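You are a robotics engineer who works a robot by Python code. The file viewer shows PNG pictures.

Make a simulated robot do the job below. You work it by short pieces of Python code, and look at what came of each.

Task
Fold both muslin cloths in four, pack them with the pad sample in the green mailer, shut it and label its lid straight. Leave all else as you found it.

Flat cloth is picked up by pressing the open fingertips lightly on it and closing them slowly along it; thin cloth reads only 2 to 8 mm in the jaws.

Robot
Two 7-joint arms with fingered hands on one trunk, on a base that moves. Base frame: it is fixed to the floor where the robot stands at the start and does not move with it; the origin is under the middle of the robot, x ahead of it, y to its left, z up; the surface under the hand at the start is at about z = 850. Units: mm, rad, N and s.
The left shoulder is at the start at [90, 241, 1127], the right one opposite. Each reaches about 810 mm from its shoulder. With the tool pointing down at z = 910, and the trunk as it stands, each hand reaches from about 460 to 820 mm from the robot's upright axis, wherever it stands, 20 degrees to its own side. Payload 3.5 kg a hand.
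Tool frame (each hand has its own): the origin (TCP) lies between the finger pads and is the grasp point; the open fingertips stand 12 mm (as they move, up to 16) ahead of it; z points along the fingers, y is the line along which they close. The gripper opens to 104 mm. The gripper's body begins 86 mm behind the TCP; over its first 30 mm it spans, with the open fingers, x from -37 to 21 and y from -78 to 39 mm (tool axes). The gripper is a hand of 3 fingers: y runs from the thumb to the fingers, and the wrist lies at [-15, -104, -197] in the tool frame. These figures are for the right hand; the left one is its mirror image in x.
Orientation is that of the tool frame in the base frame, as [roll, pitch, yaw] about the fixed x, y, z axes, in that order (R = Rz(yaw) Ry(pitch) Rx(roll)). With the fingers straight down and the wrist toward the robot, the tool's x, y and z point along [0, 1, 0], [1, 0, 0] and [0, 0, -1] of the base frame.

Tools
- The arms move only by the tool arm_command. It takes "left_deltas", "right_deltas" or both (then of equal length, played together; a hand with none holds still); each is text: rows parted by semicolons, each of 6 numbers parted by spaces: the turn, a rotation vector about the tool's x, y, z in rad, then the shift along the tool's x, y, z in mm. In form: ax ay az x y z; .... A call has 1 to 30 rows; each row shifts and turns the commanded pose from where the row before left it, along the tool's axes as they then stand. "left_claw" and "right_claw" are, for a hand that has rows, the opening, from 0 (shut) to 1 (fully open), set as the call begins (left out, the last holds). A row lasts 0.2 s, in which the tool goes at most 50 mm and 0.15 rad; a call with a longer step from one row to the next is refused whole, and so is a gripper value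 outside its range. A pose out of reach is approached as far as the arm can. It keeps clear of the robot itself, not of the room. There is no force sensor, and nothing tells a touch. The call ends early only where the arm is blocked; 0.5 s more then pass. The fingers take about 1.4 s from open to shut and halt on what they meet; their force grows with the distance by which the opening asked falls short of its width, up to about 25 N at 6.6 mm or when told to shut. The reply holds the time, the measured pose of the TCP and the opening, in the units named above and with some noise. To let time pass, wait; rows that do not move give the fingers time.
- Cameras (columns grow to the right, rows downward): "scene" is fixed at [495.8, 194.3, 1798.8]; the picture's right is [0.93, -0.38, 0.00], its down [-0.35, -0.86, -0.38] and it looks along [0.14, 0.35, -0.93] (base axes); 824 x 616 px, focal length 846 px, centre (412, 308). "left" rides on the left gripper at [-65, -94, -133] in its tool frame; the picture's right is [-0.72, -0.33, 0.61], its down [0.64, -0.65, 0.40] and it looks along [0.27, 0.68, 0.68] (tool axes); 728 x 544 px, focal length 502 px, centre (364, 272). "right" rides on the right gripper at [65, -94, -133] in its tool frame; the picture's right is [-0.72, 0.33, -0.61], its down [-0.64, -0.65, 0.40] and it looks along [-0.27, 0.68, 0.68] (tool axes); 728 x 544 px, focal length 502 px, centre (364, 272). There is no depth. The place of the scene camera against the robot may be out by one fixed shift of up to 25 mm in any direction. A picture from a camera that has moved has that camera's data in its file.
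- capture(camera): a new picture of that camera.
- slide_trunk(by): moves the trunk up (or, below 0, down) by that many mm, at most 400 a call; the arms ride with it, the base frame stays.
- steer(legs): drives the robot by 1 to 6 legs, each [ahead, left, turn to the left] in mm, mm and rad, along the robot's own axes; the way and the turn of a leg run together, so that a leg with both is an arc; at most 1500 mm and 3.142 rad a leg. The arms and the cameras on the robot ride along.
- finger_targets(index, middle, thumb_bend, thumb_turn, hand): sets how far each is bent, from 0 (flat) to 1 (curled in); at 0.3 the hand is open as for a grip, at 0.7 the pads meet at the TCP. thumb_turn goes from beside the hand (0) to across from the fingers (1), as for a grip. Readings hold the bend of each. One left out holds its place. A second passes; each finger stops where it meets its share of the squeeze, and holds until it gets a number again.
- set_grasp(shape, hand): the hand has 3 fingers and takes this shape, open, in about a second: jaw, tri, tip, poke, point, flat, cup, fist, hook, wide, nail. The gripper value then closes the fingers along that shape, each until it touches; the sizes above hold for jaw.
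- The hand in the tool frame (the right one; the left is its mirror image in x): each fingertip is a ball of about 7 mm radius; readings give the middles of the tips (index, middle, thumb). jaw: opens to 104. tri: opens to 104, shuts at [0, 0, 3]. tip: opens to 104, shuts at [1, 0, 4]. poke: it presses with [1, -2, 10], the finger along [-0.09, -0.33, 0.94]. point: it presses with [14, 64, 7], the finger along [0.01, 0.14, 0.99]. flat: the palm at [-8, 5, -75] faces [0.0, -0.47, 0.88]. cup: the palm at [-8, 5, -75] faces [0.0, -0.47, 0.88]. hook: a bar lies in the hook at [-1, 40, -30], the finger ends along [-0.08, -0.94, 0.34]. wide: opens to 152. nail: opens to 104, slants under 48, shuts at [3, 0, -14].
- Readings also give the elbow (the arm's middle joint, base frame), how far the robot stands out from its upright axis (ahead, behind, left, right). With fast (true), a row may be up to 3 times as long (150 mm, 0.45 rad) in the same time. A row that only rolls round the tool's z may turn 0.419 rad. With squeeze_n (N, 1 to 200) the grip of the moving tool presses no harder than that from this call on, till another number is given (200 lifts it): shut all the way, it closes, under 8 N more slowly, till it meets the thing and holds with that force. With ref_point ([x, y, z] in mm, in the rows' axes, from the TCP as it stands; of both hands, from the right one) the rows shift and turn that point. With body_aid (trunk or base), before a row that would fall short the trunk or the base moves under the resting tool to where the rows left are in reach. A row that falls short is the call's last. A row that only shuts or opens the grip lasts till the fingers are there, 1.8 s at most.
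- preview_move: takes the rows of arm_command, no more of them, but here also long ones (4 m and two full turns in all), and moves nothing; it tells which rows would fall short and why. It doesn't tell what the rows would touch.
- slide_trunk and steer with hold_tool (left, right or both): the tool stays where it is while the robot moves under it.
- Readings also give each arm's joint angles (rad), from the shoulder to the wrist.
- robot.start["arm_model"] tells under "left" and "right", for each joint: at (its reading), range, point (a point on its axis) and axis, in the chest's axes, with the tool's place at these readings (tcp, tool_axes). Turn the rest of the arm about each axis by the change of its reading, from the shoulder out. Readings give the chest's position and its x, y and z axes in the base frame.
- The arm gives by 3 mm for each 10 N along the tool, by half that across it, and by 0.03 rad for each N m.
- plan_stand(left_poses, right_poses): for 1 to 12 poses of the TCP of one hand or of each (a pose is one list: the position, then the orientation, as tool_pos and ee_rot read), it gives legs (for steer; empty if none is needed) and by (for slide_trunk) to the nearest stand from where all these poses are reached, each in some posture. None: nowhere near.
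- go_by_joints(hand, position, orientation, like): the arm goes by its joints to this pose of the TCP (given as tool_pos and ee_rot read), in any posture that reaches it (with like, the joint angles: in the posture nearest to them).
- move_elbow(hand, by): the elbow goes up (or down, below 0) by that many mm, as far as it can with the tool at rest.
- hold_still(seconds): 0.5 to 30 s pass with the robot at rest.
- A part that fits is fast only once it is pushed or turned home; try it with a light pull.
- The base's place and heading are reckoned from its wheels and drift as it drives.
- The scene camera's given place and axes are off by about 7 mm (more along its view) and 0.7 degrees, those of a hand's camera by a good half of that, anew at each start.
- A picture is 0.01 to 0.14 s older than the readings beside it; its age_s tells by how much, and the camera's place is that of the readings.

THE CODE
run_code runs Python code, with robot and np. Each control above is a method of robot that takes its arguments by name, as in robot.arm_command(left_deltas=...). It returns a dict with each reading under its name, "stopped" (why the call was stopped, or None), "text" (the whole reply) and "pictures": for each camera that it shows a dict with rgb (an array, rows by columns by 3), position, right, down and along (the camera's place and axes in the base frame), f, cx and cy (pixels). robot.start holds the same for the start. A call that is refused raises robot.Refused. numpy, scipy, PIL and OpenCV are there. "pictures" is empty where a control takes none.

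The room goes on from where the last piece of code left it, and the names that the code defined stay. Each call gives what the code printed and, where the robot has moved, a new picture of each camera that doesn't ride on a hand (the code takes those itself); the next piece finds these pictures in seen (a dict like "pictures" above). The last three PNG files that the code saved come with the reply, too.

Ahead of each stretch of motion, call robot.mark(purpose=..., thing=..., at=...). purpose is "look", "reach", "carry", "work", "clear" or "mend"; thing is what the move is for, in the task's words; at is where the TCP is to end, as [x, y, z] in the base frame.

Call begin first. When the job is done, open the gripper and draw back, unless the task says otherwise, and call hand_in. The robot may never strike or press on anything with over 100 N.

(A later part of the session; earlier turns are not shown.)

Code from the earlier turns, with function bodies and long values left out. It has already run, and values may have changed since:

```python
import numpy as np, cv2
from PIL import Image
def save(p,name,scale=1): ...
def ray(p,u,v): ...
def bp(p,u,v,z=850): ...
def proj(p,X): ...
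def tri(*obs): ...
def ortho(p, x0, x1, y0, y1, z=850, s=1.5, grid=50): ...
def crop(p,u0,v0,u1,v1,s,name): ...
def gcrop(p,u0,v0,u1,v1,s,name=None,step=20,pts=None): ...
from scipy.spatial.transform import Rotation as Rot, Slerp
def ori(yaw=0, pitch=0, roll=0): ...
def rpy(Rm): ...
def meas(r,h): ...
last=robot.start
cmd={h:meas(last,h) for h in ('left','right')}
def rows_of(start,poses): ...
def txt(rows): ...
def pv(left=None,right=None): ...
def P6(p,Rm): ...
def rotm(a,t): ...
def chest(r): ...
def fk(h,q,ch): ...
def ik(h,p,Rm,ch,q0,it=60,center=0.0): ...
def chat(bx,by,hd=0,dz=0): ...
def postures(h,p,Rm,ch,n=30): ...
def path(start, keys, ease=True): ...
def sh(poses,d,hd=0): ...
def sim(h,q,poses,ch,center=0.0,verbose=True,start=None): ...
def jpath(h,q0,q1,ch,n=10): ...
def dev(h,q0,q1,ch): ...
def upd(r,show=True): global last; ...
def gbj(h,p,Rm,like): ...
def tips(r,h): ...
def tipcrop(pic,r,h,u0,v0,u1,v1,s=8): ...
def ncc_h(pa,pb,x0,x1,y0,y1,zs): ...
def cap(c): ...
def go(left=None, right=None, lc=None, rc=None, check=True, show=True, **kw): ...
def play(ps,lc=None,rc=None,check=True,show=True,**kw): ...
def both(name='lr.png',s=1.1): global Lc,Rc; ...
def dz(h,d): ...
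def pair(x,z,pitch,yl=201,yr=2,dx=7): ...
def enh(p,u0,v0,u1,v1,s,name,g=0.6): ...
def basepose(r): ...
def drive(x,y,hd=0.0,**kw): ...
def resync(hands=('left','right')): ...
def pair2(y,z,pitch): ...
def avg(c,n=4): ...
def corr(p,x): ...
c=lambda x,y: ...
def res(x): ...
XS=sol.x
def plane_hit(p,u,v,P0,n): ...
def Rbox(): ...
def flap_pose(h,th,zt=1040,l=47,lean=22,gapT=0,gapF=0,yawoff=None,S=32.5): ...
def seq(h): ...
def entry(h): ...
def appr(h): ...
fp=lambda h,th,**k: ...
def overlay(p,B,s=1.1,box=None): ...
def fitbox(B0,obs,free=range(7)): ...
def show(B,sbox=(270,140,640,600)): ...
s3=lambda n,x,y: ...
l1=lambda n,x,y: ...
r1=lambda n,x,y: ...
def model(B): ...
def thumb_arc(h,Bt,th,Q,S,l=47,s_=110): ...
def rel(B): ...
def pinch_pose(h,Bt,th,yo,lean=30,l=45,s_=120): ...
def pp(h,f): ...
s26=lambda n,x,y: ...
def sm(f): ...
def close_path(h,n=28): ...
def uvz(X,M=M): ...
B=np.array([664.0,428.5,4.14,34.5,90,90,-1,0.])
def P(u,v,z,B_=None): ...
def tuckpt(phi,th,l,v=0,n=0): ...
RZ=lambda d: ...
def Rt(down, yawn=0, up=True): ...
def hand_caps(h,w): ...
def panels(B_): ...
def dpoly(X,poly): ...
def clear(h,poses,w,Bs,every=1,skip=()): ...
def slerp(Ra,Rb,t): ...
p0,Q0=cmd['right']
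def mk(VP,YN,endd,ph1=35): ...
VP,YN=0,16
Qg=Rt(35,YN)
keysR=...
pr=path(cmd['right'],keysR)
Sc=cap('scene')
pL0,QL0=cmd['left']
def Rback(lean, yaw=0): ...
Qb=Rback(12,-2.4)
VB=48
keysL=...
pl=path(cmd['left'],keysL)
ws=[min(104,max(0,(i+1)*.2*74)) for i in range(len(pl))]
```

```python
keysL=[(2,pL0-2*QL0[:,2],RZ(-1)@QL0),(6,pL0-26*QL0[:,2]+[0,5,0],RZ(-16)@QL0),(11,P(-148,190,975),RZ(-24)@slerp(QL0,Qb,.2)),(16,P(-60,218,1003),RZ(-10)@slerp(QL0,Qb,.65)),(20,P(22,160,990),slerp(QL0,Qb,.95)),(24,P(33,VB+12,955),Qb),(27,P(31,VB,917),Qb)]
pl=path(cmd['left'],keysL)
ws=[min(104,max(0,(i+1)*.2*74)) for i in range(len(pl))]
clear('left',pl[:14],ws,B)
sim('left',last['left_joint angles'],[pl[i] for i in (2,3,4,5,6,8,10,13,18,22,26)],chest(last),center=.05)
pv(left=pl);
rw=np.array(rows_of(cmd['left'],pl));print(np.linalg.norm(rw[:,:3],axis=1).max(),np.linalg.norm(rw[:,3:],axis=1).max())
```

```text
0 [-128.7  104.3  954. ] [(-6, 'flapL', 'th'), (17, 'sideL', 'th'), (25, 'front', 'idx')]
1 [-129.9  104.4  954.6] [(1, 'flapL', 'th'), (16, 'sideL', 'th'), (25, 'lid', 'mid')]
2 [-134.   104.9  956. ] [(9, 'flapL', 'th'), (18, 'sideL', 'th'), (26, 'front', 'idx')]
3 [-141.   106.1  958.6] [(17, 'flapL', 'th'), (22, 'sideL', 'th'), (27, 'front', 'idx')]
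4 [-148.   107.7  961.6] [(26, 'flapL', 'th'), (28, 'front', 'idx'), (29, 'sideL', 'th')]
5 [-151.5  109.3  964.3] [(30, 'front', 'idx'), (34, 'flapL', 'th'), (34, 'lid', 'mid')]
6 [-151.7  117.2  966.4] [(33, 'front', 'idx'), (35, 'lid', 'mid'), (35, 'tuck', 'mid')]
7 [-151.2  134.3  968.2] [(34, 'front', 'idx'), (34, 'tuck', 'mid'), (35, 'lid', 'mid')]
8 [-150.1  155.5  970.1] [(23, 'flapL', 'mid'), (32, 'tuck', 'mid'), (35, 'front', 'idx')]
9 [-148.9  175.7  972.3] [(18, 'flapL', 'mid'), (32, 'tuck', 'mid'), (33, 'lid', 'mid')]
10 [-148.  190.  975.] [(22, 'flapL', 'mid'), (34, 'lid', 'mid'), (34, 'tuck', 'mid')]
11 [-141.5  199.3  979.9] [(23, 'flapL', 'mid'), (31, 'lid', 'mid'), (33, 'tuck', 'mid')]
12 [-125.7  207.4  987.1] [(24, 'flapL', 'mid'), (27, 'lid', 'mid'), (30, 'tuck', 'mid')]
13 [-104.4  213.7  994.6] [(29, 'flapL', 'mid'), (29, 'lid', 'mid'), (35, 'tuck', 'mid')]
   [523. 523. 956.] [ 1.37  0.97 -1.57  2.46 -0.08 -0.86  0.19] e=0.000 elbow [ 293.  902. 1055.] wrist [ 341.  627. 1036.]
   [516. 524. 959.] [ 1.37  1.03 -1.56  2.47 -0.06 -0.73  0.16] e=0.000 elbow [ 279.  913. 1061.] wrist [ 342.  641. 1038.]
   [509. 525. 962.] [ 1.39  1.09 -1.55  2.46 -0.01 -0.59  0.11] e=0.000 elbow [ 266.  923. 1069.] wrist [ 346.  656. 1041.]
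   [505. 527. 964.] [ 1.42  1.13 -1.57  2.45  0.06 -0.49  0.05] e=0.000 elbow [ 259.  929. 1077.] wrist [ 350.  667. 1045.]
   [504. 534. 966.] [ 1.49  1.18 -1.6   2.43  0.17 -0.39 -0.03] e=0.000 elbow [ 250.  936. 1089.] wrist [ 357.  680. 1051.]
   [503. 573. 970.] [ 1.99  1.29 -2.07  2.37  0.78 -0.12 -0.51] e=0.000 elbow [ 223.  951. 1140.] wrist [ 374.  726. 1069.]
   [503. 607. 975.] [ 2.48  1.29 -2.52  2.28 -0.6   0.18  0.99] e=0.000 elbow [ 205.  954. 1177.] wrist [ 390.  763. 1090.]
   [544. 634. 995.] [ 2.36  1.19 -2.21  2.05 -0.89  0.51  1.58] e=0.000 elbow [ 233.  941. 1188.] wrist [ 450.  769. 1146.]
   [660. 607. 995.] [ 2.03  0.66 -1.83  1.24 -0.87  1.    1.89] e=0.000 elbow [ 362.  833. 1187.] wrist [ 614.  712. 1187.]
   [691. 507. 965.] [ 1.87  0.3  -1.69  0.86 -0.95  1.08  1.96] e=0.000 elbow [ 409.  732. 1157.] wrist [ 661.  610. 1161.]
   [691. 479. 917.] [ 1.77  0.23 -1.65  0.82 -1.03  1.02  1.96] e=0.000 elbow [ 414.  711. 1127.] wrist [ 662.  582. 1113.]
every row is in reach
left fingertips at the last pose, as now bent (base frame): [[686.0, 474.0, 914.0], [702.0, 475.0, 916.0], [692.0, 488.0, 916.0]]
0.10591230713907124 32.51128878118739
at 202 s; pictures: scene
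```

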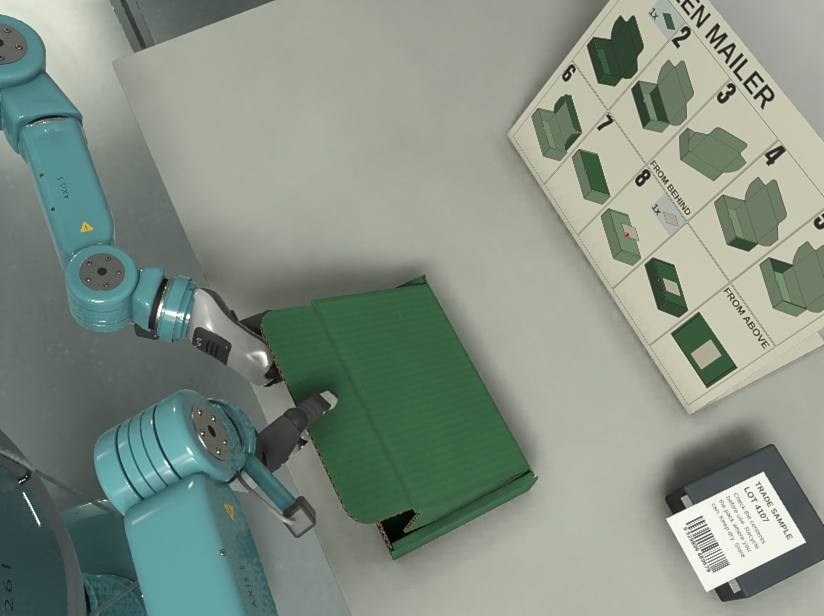

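```python
keysL=[(2,pL0-2*QL0[:,2],RZ(-1)@QL0),(6,pL0-26*QL0[:,2]+[0,5,0],RZ(-12)@slerp(QL0,Qb,.05)),(11,P(-148,192,975),RZ(-6)@slerp(QL0,Qb,.36)),(16,P(-60,218,1003),slerp(QL0,Qb,.75)),(20,P(22,160,990),slerp(QL0,Qb,.97)),(24,P(33,VB+12,955),Qb),(27,P(31,VB,917),Qb)]
pl=path(cmd['left'],keysL)
clear('left',pl[:14],ws,B)
sim('left',last['left_joint angles'],[pl[i] for i in (2,3,4,5,6,7,8,10,13,18,22,26)],chest(last),center=.05)
pv(left=pl);
```

```text
0 [-128.7  104.3  954. ] [(-6, 'flapL', 'th'), (17, 'sideL', 'th'), (25, 'front', 'idx')]
1 [-129.9  104.4  954.6] [(1, 'flapL', 'th'), (16, 'sideL', 'th'), (25, 'lid', 'mid')]
2 [-134.   104.9  956. ] [(9, 'flapL', 'th'), (18, 'sideL', 'th'), (26, 'front', 'idx')]
3 [-141.   106.1  958.6] [(18, 'flapL', 'th'), (23, 'sideL', 'th'), (27, 'front', 'idx')]
4 [-147.9  107.7  961.6] [(26, 'flapL', 'th'), (28, 'front', 'idx'), (30, 'sideL', 'th')]
5 [-151.5  109.3  964.3] [(30, 'front', 'idx'), (32, 'lid', 'mid'), (32, 'tuck', 'mid')]
6 [-151.8  117.5  966.4] [(30, 'tuck', 'mid'), (31, 'lid', 'mid'), (33, 'front', 'idx')]
7 [-151.2  135.2  968.2] [(25, 'tuck', 'mid'), (28, 'lid', 'mid'), (33, 'flapL', 'mid')]
8 [-150.1  157.   970.1] [(13, 'flapL', 'mid'), (20, 'tuck', 'mid'), (25, 'lid', 'mid')]
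9 [-148.9  177.7  972.3] [(1, 'flapL', 'mid'), (19, 'tuck', 'mid'), (22, 'lid', 'mid')]
10 [-148.  192.  975.] [(10, 'flapL', 'mid'), (21, 'tuck', 'mid'), (23, 'lid', 'mid')]
11 [-141.5  200.9  979.9] [(17, 'flapL', 'mid'), (21, 'lid', 'mid'), (22, 'tuck', 'mid')]
12 [-125.7  208.5  987.1] [(22, 'flapL', 'mid'), (22, 'lid', 'mid'), (25, 'tuck', 'mid')]
13 [-104.4  214.3  994.6] [(27, 'flapL', 'idx'), (27, 'lid', 'idx'), (31, 'tuck', 'idx')]
   [523. 523. 956.] [ 1.38  0.97 -1.57  2.46 -0.07 -0.87  0.18] e=0.000 elbow [ 294.  901. 1056.] wrist [ 341.  626. 1037.]
   [516. 524. 959.] [ 1.39  1.02 -1.56  2.47 -0.02 -0.76  0.14] e=0.000 elbow [ 283.  911. 1062.] wrist [ 342.  638. 1042.]
   [509. 525. 962.] [ 1.42  1.07 -1.56  2.48  0.06 -0.66  0.09] e=0.000 elbow [ 273.  920. 1071.] wrist [ 344.  650. 1048.]
   [505. 527. 964.] [ 1.44  1.1  -1.56  2.48  0.13 -0.61  0.05] e=0.000 elbow [ 268.  924. 1077.] wrist [ 346.  656. 1054.]
   [504. 535. 966.] [ 1.47  1.13 -1.56  2.48  0.23 -0.59  0.01] e=0.000 elbow [ 263.  929. 1084.] wrist [ 348.  663. 1062.]
   [503. 552. 968.] [ 1.54  1.19 -1.57  2.48  0.39 -0.56 -0.06] e=0.000 elbow [ 250.  938. 1097.] wrist [ 351.  678. 1074.]
   [503. 574. 970.] [ 1.63  1.25 -1.61  2.47  0.61 -0.52 -0.19] e=0.000 elbow [ 233.  946. 1111.] wrist [ 356.  696. 1087.]
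   [503. 609. 975.] [ 1.76  1.33 -1.63  2.41  1.1  -0.54 -0.5 ] e=0.000 elbow [ 213.  955. 1127.] wrist [ 370.  723. 1114.]
   [544. 635. 995.] [ 1.82  1.21 -1.52  2.1   1.65 -0.78 -0.81] e=0.000 elbow [ 248.  940. 1138.] wrist [ 442.  741. 1163.]
   [660. 607. 995.] [ 1.77  0.65 -1.36  1.21  1.92 -1.22 -1.1 ] e=0.000 elbow [ 371.  829. 1135.] wrist [ 619.  711. 1189.]
   [691. 507. 965.] [ 1.71  0.29 -1.27  0.86  1.8  -1.24 -1.11] e=0.000 elbow [ 411.  728. 1120.] wrist [ 661.  610. 1161.]
   [691. 479. 917.] [ 1.61  0.21 -1.24  0.81  1.72 -1.17 -1.12] e=0.000 elbow [ 412.  706. 1092.] wrist [ 662.  582. 1113.]
every row is in reach
left fingertips at the last pose, as now bent (base frame): [[686.0, 474.0, 913.0], [702.0, 475.0, 916.0], [692.0, 487.0, 916.0]]
at 202 s; pictures: scene
```

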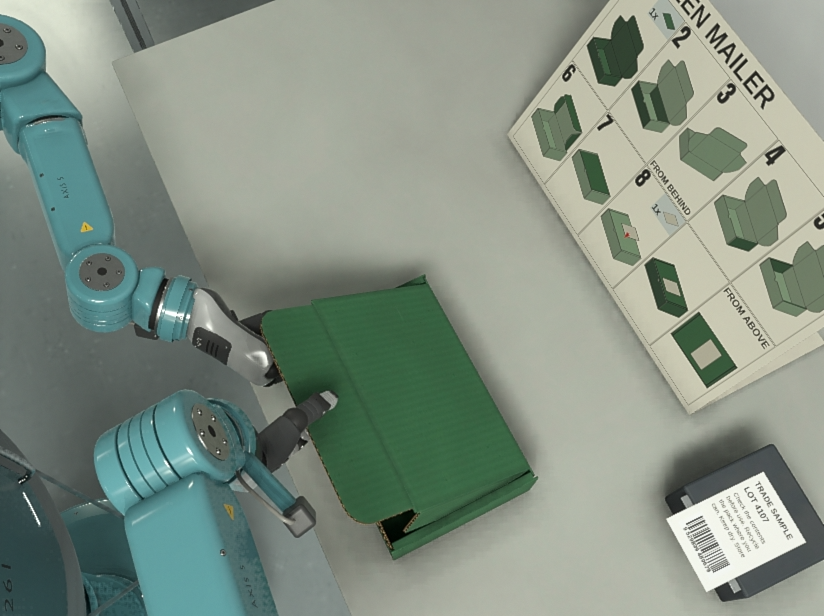

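```python
keysL=[(2,pL0-2*QL0[:,2],RZ(-1)@QL0),(6,pL0-26*QL0[:,2]+[0,5,-4],RZ(-12)@slerp(QL0,Qb,.05)),(11,P(-155,196,962),RZ(-8)@slerp(QL0,Qb,.36)),(16,P(-60,220,998),slerp(QL0,Qb,.75)),(20,P(22,160,988),slerp(QL0,Qb,.97)),(24,P(33,VB+12,955),Qb),(27,P(31,VB,916),Qb)]
pl=path(cmd['left'],keysL)
clear('left',pl[4:14],ws[4:],B)
t=pv(left=pl)['text']
assert 'every row' in t
robot.mark(purpose='reach',thing='tuck flap of the mailer lid: pinch its edge',at=[round(float(x)) for x in cmd['right'][0]])
r=play({'right':[cmd['right']]},rc=0,squeeze_n=9)
print(r['right_fingertips'])
```

```text
0 [-146.8  107.6  959.2] [(26, 'flapL', 'th'), (26, 'front', 'idx'), (28, 'sideL', 'th')]
1 [-151.5  109.3  960.3] [(26, 'front', 'idx'), (34, 'sideL', 'th'), (35, 'flapL', 'th')]
2 [-153.8  118.   960.8] [(27, 'front', 'idx'), (36, 'lid', 'mid'), (36, 'tuck', 'mid')]
3 [-155.1  136.8  961. ] [(27, 'front', 'idx'), (33, 'flapL', 'mid'), (34, 'tuck', 'mid')]
4 [-155.6  159.8  961.2] [(13, 'flapL', 'mid'), (26, 'front', 'idx'), (31, 'tuck', 'mid')]
5 [-155.5  181.5  961.5] [(7, 'flapL', 'mid'), (26, 'front', 'idx'), (26, 'sideL', 'idx')]
6 [-155.  196.  962.] [(16, 'flapL', 'mid'), (27, 'front', 'idx'), (27, 'sideL', 'idx')]
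7 [-147.9  204.5  966.2] [(21, 'flapL', 'mid'), (34, 'lid', 'mid'), (34, 'sideL', 'idx')]
8 [-130.7  211.7  975.1] [(26, 'flapL', 'mid'), (27, 'lid', 'mid'), (30, 'tuck', 'mid')]
9 [-107.5  216.9  985.6] [(30, 'flapL', 'idx'), (31, 'lid', 'mid'), (35, 'tuck', 'idx')]
every row is in reach
left fingertips at the last pose, as now bent (base frame): [[686.0, 475.0, 912.0], [702.0, 475.0, 915.0], [692.0, 488.0, 914.0]]
t 204.0 stopped None base [23.6, 429.0, 0.003] chest [94.1, 427.9, 1132.6]
left [528. 524. 954.] err [-0.7  0.7  0.2] rot err [0.1 0.  0.1] w 1.6 q [ 1.38  0.92 -1.58  2.45 -0.1  -0.96  0.21] elb [305.5, 892.2, 1050.0]
right [ 487.3  415.3 1047.2] err [ 0.3 -0.4 -0.9] rot err [ 0.1  0.  -0.2] w 0.0 q [ 2.24  0.43 -1.66  2.05  1.72 -1.24 -1.77] elb [369.8, 95.2, 1258.2]
[[6.8, 1.9, 4.7], [-11.8, 4.9, 3.9], [0.3, -11.1, 2.8]]
at 204 s; pictures: scene
```

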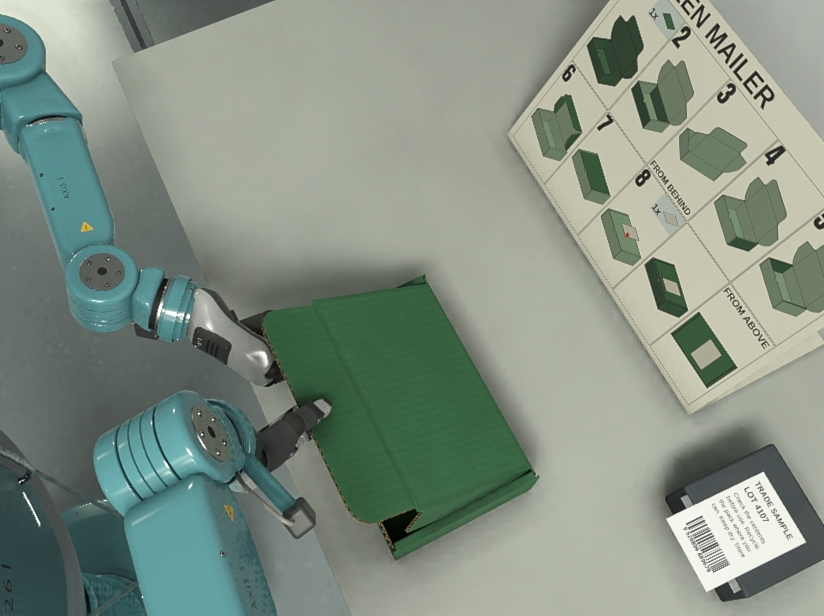

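```python
keysL[-1]=(27,P(33,VB,916),Qb);keysL[-2]=(24,P(35,VB+12,955),Qb)
pl=path(cmd['left'],keysL)
robot.mark(purpose='reach',thing='back wall of the mailer, as a backstop',at=[round(float(x)) for x in pl[-1][0]])
r=play({'left':pl},lc=1)
both('lr.png');Sc=cap('scene'); Sx=corr(Sc,XS);show(B,sbox=(200,200,580,600))
```

```text
t 210.0 stopped None base [23.6, 429.0, 0.003] chest [92.9, 429.3, 1135.6]
left [693.1 478.5 917. ] err [-0.3 -0.3  1. ] rot err [-0.2  0.  -0.1] w 97.5 q [ 1.8   0.22 -1.77  0.79  2.25 -0.98 -1.24] elb [411.9, 706.6, 1136.5]
right [ 487.4  415.5 1047.6] err [ 0.4 -0.2 -0.5] rot err [ 0.2 -0.1 -0. ] w 0.0 q [ 2.24  0.43 -1.66  2.05  1.71 -1.24 -1.77] elb [370.0, 90.3, 1262.6]
at 211 s; pictures: scene, lr.png, a.png
```

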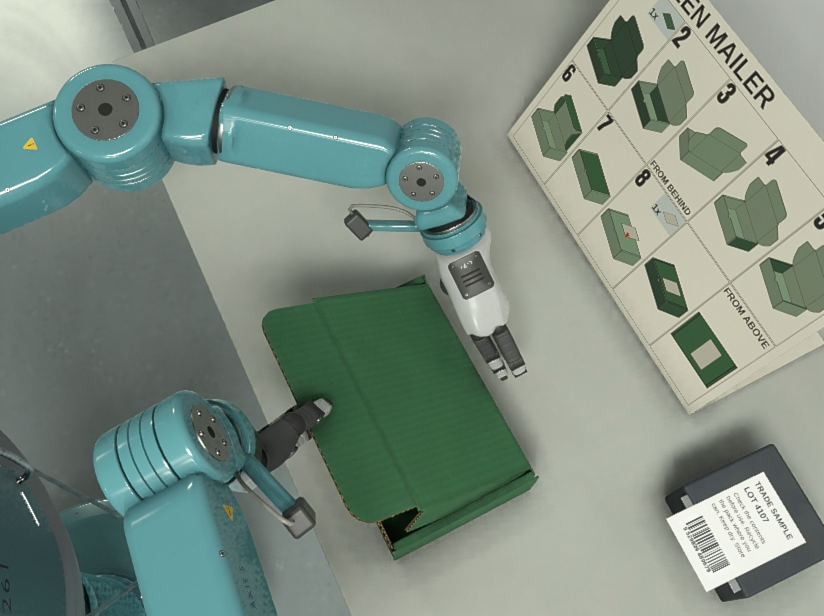

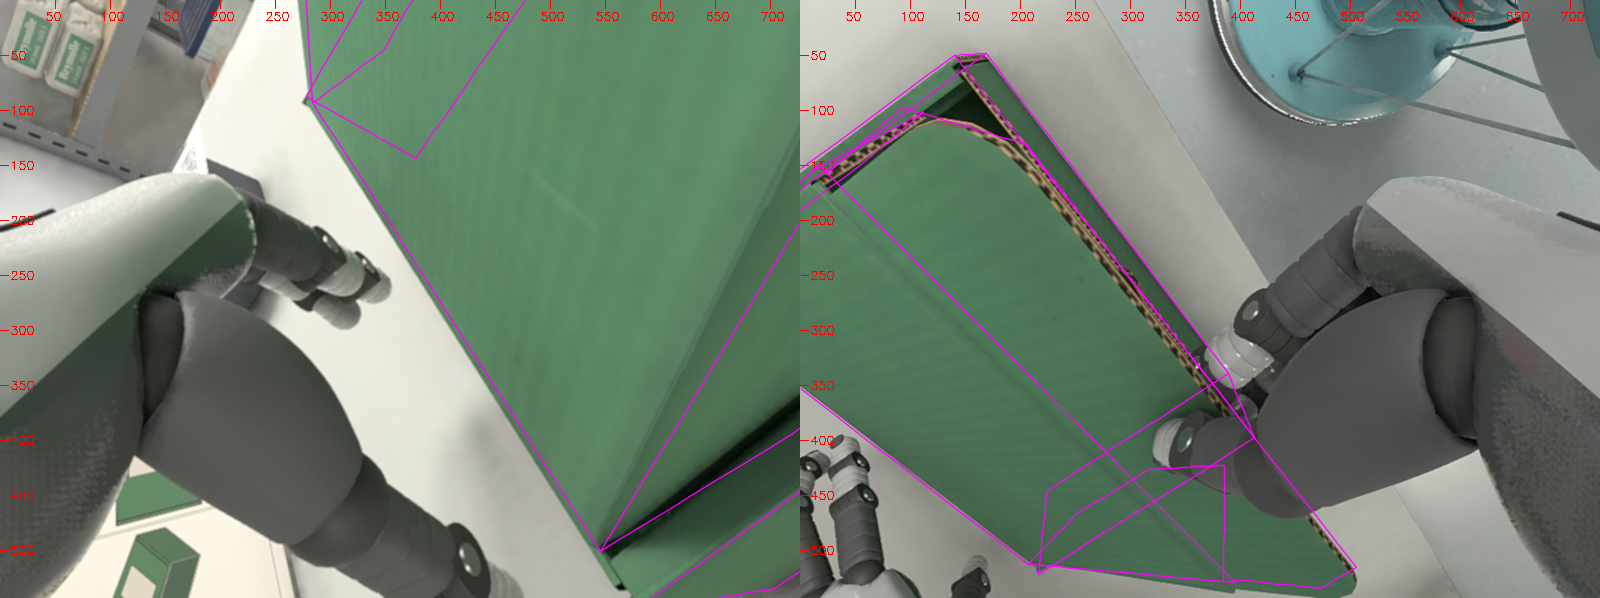

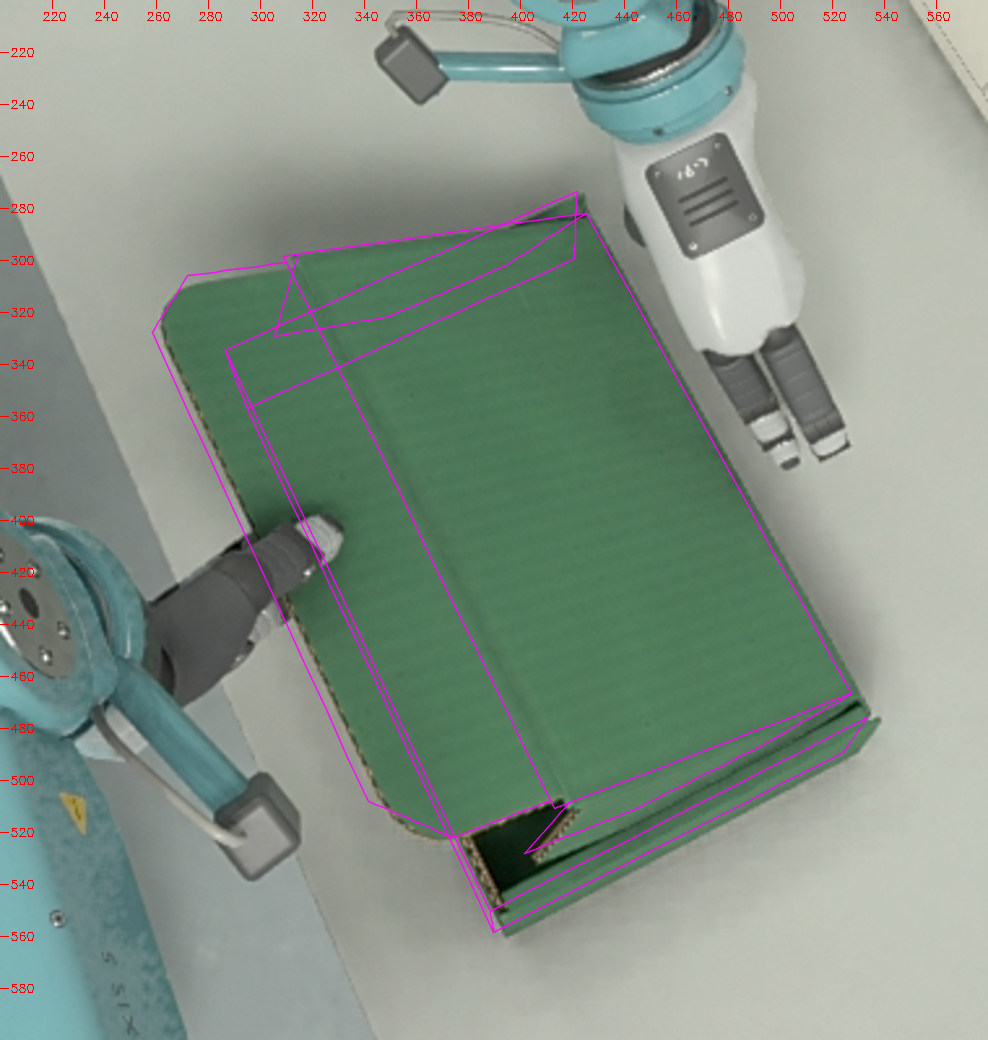

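```python
La=avg('left');Ra=avg('right')
a=gcrop(La,240,60,600,544,2.4,pts=list(tips(last,'left')));b=gcrop(Ra,0,20,520,544,2.2,pts=list(tips(last,'right')))
H=max(a.shape[0],b.shape[0]);pad=lambda x:np.pad(x,((0,H-x.shape[0]),(0,0),(0,0)))
Image.fromarray(np.hstack([pad(a),pad(b)])).save('a.png')
print([uvz(t,model(B)) for t in tips(last,'left')],[uvz(t,model(B)) for t in tips(last,'right')])
```

```text
[array([ 24.8,  -8.3, 912.7]), array([ 41.2, -12.4, 915.3]), array([ 35.2, 107.3, 915.5])] [array([-172.9,   -6.4, 1043. ]), array([-177.2,   11.9, 1045. ]), array([-168.4,    0.2, 1055.1])]
at 215 s; pictures: none, as the robot has not moved
```

View a.png

```text
The path a.png is not an absolute path, it should start with `/`. Maybe you meant /a.png?
```

```python
import os;print(os.getcwd())
Image.fromarray(np.hstack([pad(a),pad(b)])).save('b.png')
```

```text
/workdir/runs/start0
at 215 s; pictures: none, as the robot has not moved
```

View /workdir/runs/start0/b.png

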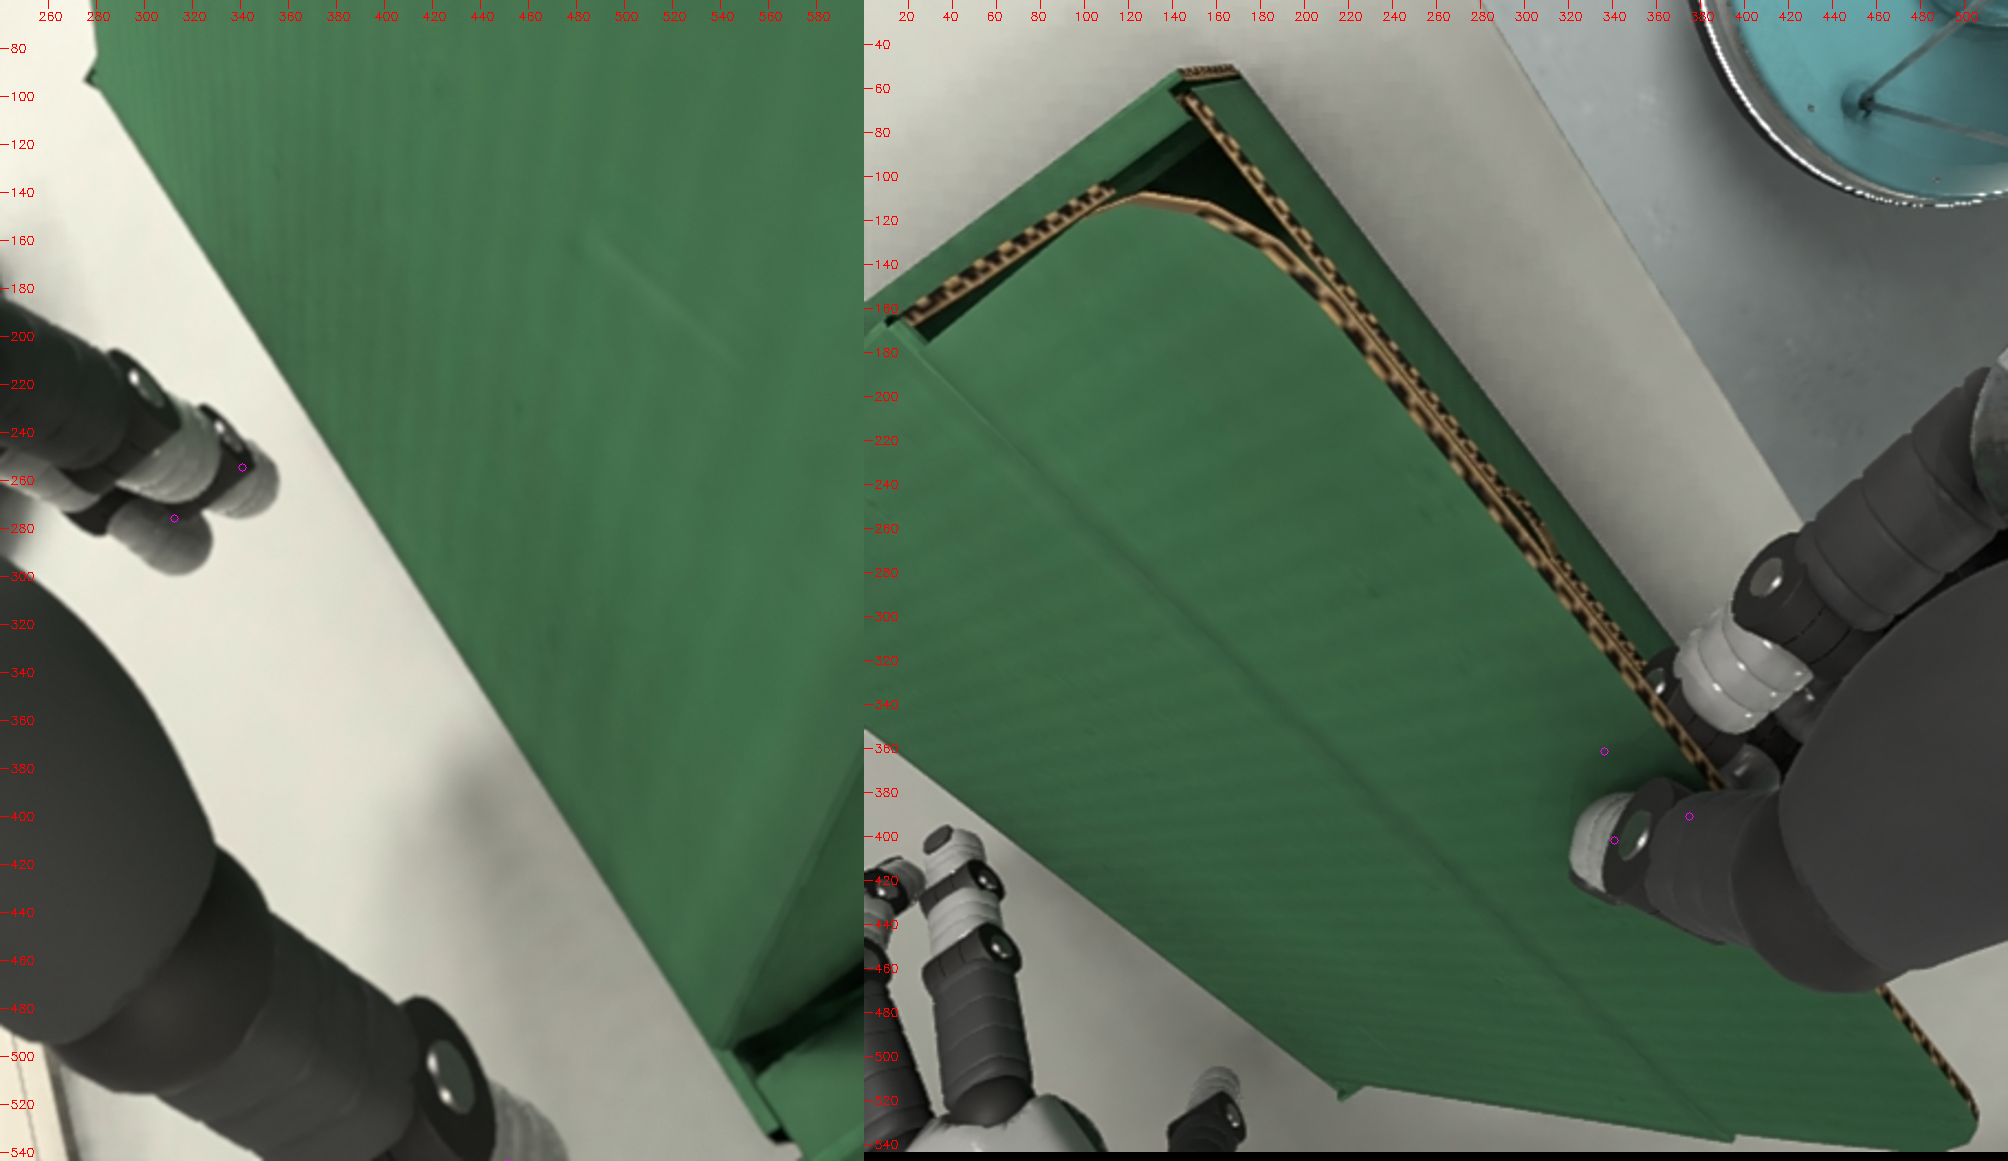

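```python
for u,v in [(282,98),(400,283.5),(500,437),(560,530)]:
    print(uvz(bp(La,u,v,925.5),model(B)))
obs=[(La,('hL','hR'),283.5,97),(La,('hL','hR'),403,282),(La,'hL',541,497),
     (Ra,'FRt',144,52),(Ra,'FRb',170,52),(Ra,'t0R',29,174),(Ra,'t0L',393,536),(Ra,'hL',227,513),(Ra,('t2L','t2R'),300,268),(Ra,('t2L','t2R'),385,380),(Ra,('t2L','t2R'),490,500)]
B1=fitbox(B,obs,free=[0,1,2,3,6])
M1=model(B1);tp=tips(last,'right');c=(tp[2]+(tp[0]+tp[1])/2)/2
cr=M1['O']+160*M1['es'];print('pinch l',(c-cr)@M1['dT'],'n',np.cross(M1['dT'],c-cr)@M1['ev'])
tc=cmd['right'][0];print('tcp l',(tc-cr)@M1['dT'],'n',np.cross(M1['dT'],tc-cr)@M1['ev'],'v',(tc-cr)@M1['ev'])
```

```text
[   2.4 -114.8  925.5]
[  1.7  41.8 925.5]
[  0.9  99.5 925.5]
[  0.7 121.9 925.5]
B [662.3 432.9   5.   36.1  90.   90.   -0.3   0. ] rms 2.09
pinch l 51.03628727981055 n 0.09903201344932773
tcp l 54.807115622278104 n -4.434583897808152 v -1.878144753295327
at 215 s; pictures: none, as the robot has not moved
```

```python
B[0]+=0.7;B[2]=4.4;B[3]=36
Qb=Rback(12,4.2)
pl=path(cmd['left'],[(4,P(17.3,VB,916),Qb)])
ct=np.array([-1.1,-3.85,3.5]);c0=cmd['right'][0]+cmd['right'][1]@ct
LP=np.linalg.norm((c0-model(B)['O'])-((c0-model(B)['O'])@model(B)['ev'])*model(B)['ev'])-160;VPc=uvz(c0,model(B))[1]
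off=c0-tuckpt(36,0,LP,VPc);print(LP,VPc,off)
def tuckpose(phi,th,lag,l=None):
    Q=Rt(35-th+(phi-36)+lag,YN);return (tuckpt(phi,th,LP if l is None else l,VPc)-Q@ct,Q)
pr=[cmd['right']]*3
n=17
for k in range(1,n+1):
    th=82*sm(k/n);lag=21*max(0,(th-35)/47)**1.5
    p,Q=tuckpose(36+1*k/n,th,lag);pr.append((p+off*(1-k/n),Q))
clear('right',pr[3:],1,B,every=4,skip=('tuck',))
print(pr[-1][0],pr[-1][1][:,2])
robot.mark(purpose='work',thing='tuck flap of the mailer lid: bend it down',at=[round(float(x)) for x in pr[-1][0]])
r=play({'left':pl,'right':pr})
B[6]=82;B[3]=37
both('lr.png');Sc=cap('scene'); Sx=corr(Sc,XS);show(B,sbox=(200,200,580,600));print(r['right_fingertips'],r['left_fingertips'])
```

```text
53.50851277454859 2.9 [-0.68 -0.09 -0.95]
0 [-178.4    0.8 1047.7] [(43, 'lid', 'idx'), (105, 'front', 'idx'), (113, 'flapL', 'mid')]
4 [-184.1    0.8 1033.9] [(43, 'lid', 'idx'), (90, 'front', 'idx'), (112, 'flapL', 'mid')]
8 [-184.4    0.9 1008.1] [(43, 'lid', 'idx'), (55, 'front', 'idx'), (105, 'table', 'mid')]
12 [-174.3    0.9  986.1] [(23, 'front', 'idx'), (42, 'lid', 'th'), (65, 'table', 'body')]
16 [-166.8    0.9  978.7] [(9, 'front', 'idx'), (40, 'lid', 'th'), (49, 'table', 'body')]
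[498.36 416.58 978.67] [0.85 0.34 0.41]
t 219.8 stopped None base [23.5, 429.0, 0.003] chest [93.1, 429.9, 1136.0]
left [679.4 478.8 918.3] err [1.1 1.1 2.3] rot err [-0.3 -0.3  0.2] w 91.0 q [ 1.87  0.3  -1.89  1.03  2.21 -0.8  -0.99] elb [408.2, 731.8, 1159.8]
right [494.9 417.1 980.1] err [-3.5  0.5  1.4] rot err [ 0.4  0.1 -0. ] w 0.0 q [ 1.77  0.2  -2.19  2.35 -0.09 -1.8  -1.17] elb [408.7, 150.4, 1121.5]
[[6.1, -1.0, 2.9], [-11.5, 0.4, 2.6], [0.0, -13.7, 2.6]] [[-7.8, 60.4, 1.2], [10.6, 59.7, 4.2], [-1.9, -56.0, 1.1]]
at 221 s; pictures: scene, lr.png, a.png
```

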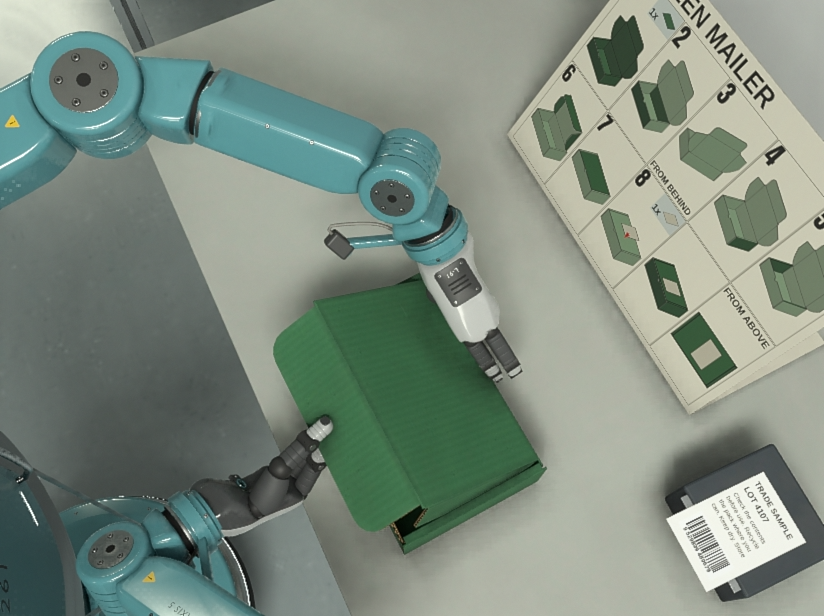

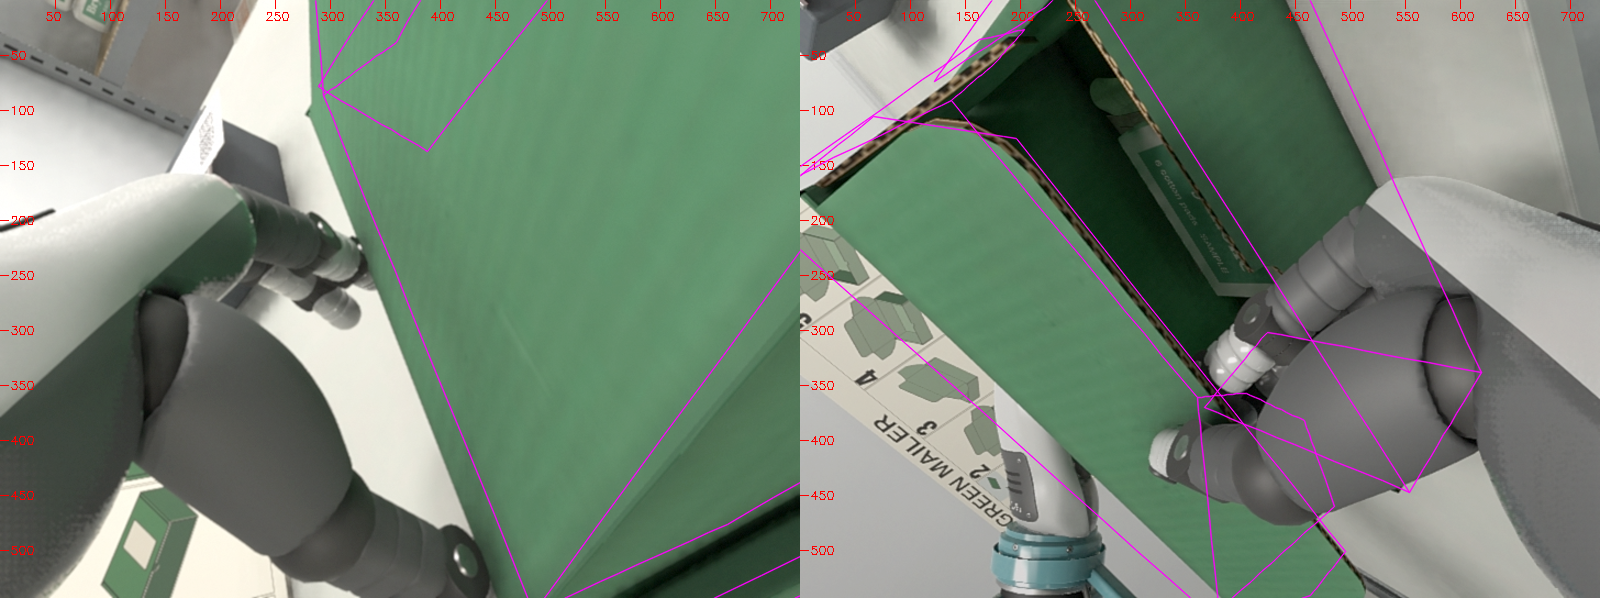

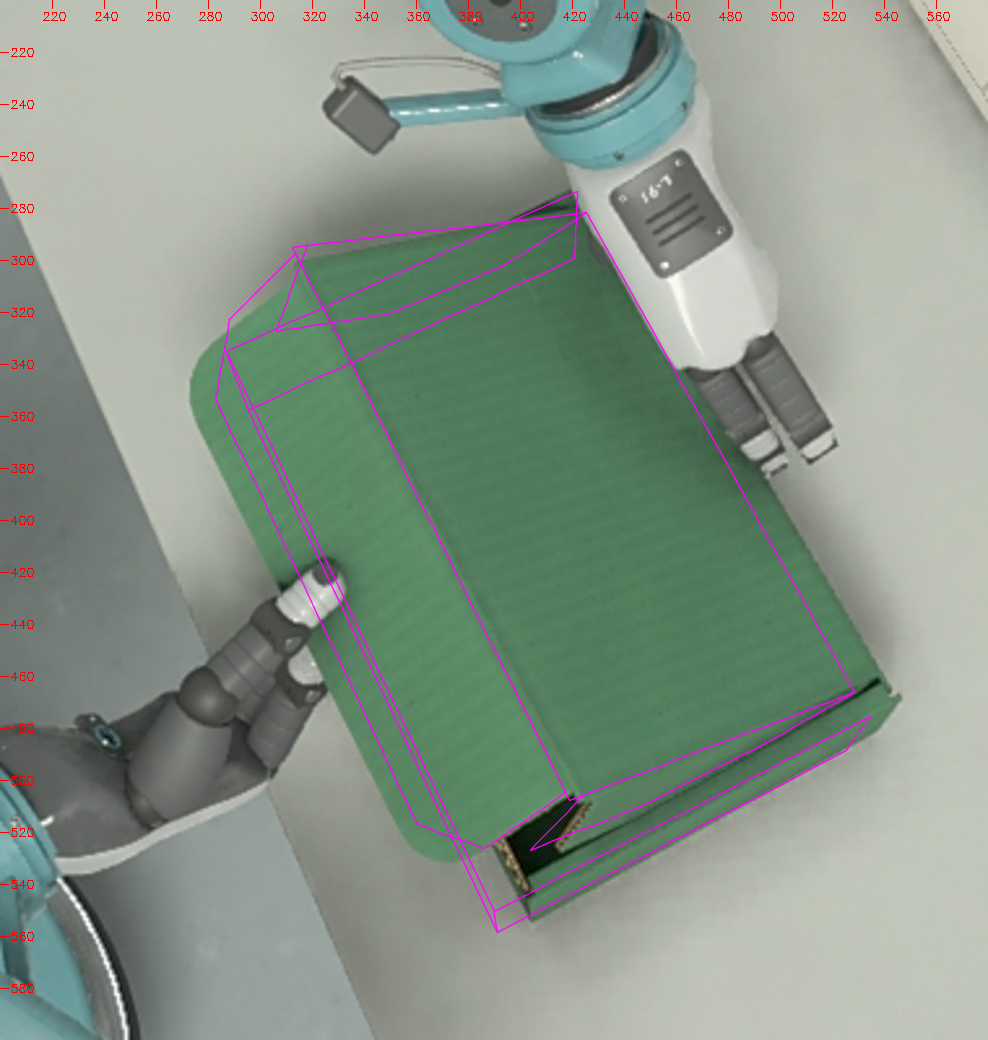

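```python
Sa=avg('scene');Sxa=corr(Sa,XS)
gcrop(Sa,260,260,560,570,4,'a.png');La=avg('left');Ra=avg('right')
gcrop(Ra,0,0,728,544,2,'b.png',step=40,pts=list(tips(last,'right')));gcrop(La,200,0,728,544,2,'c.png',step=40,pts=list(tips(last,'left')))
```

```text
at 227 s; pictures: a.png, b.png, c.png
```

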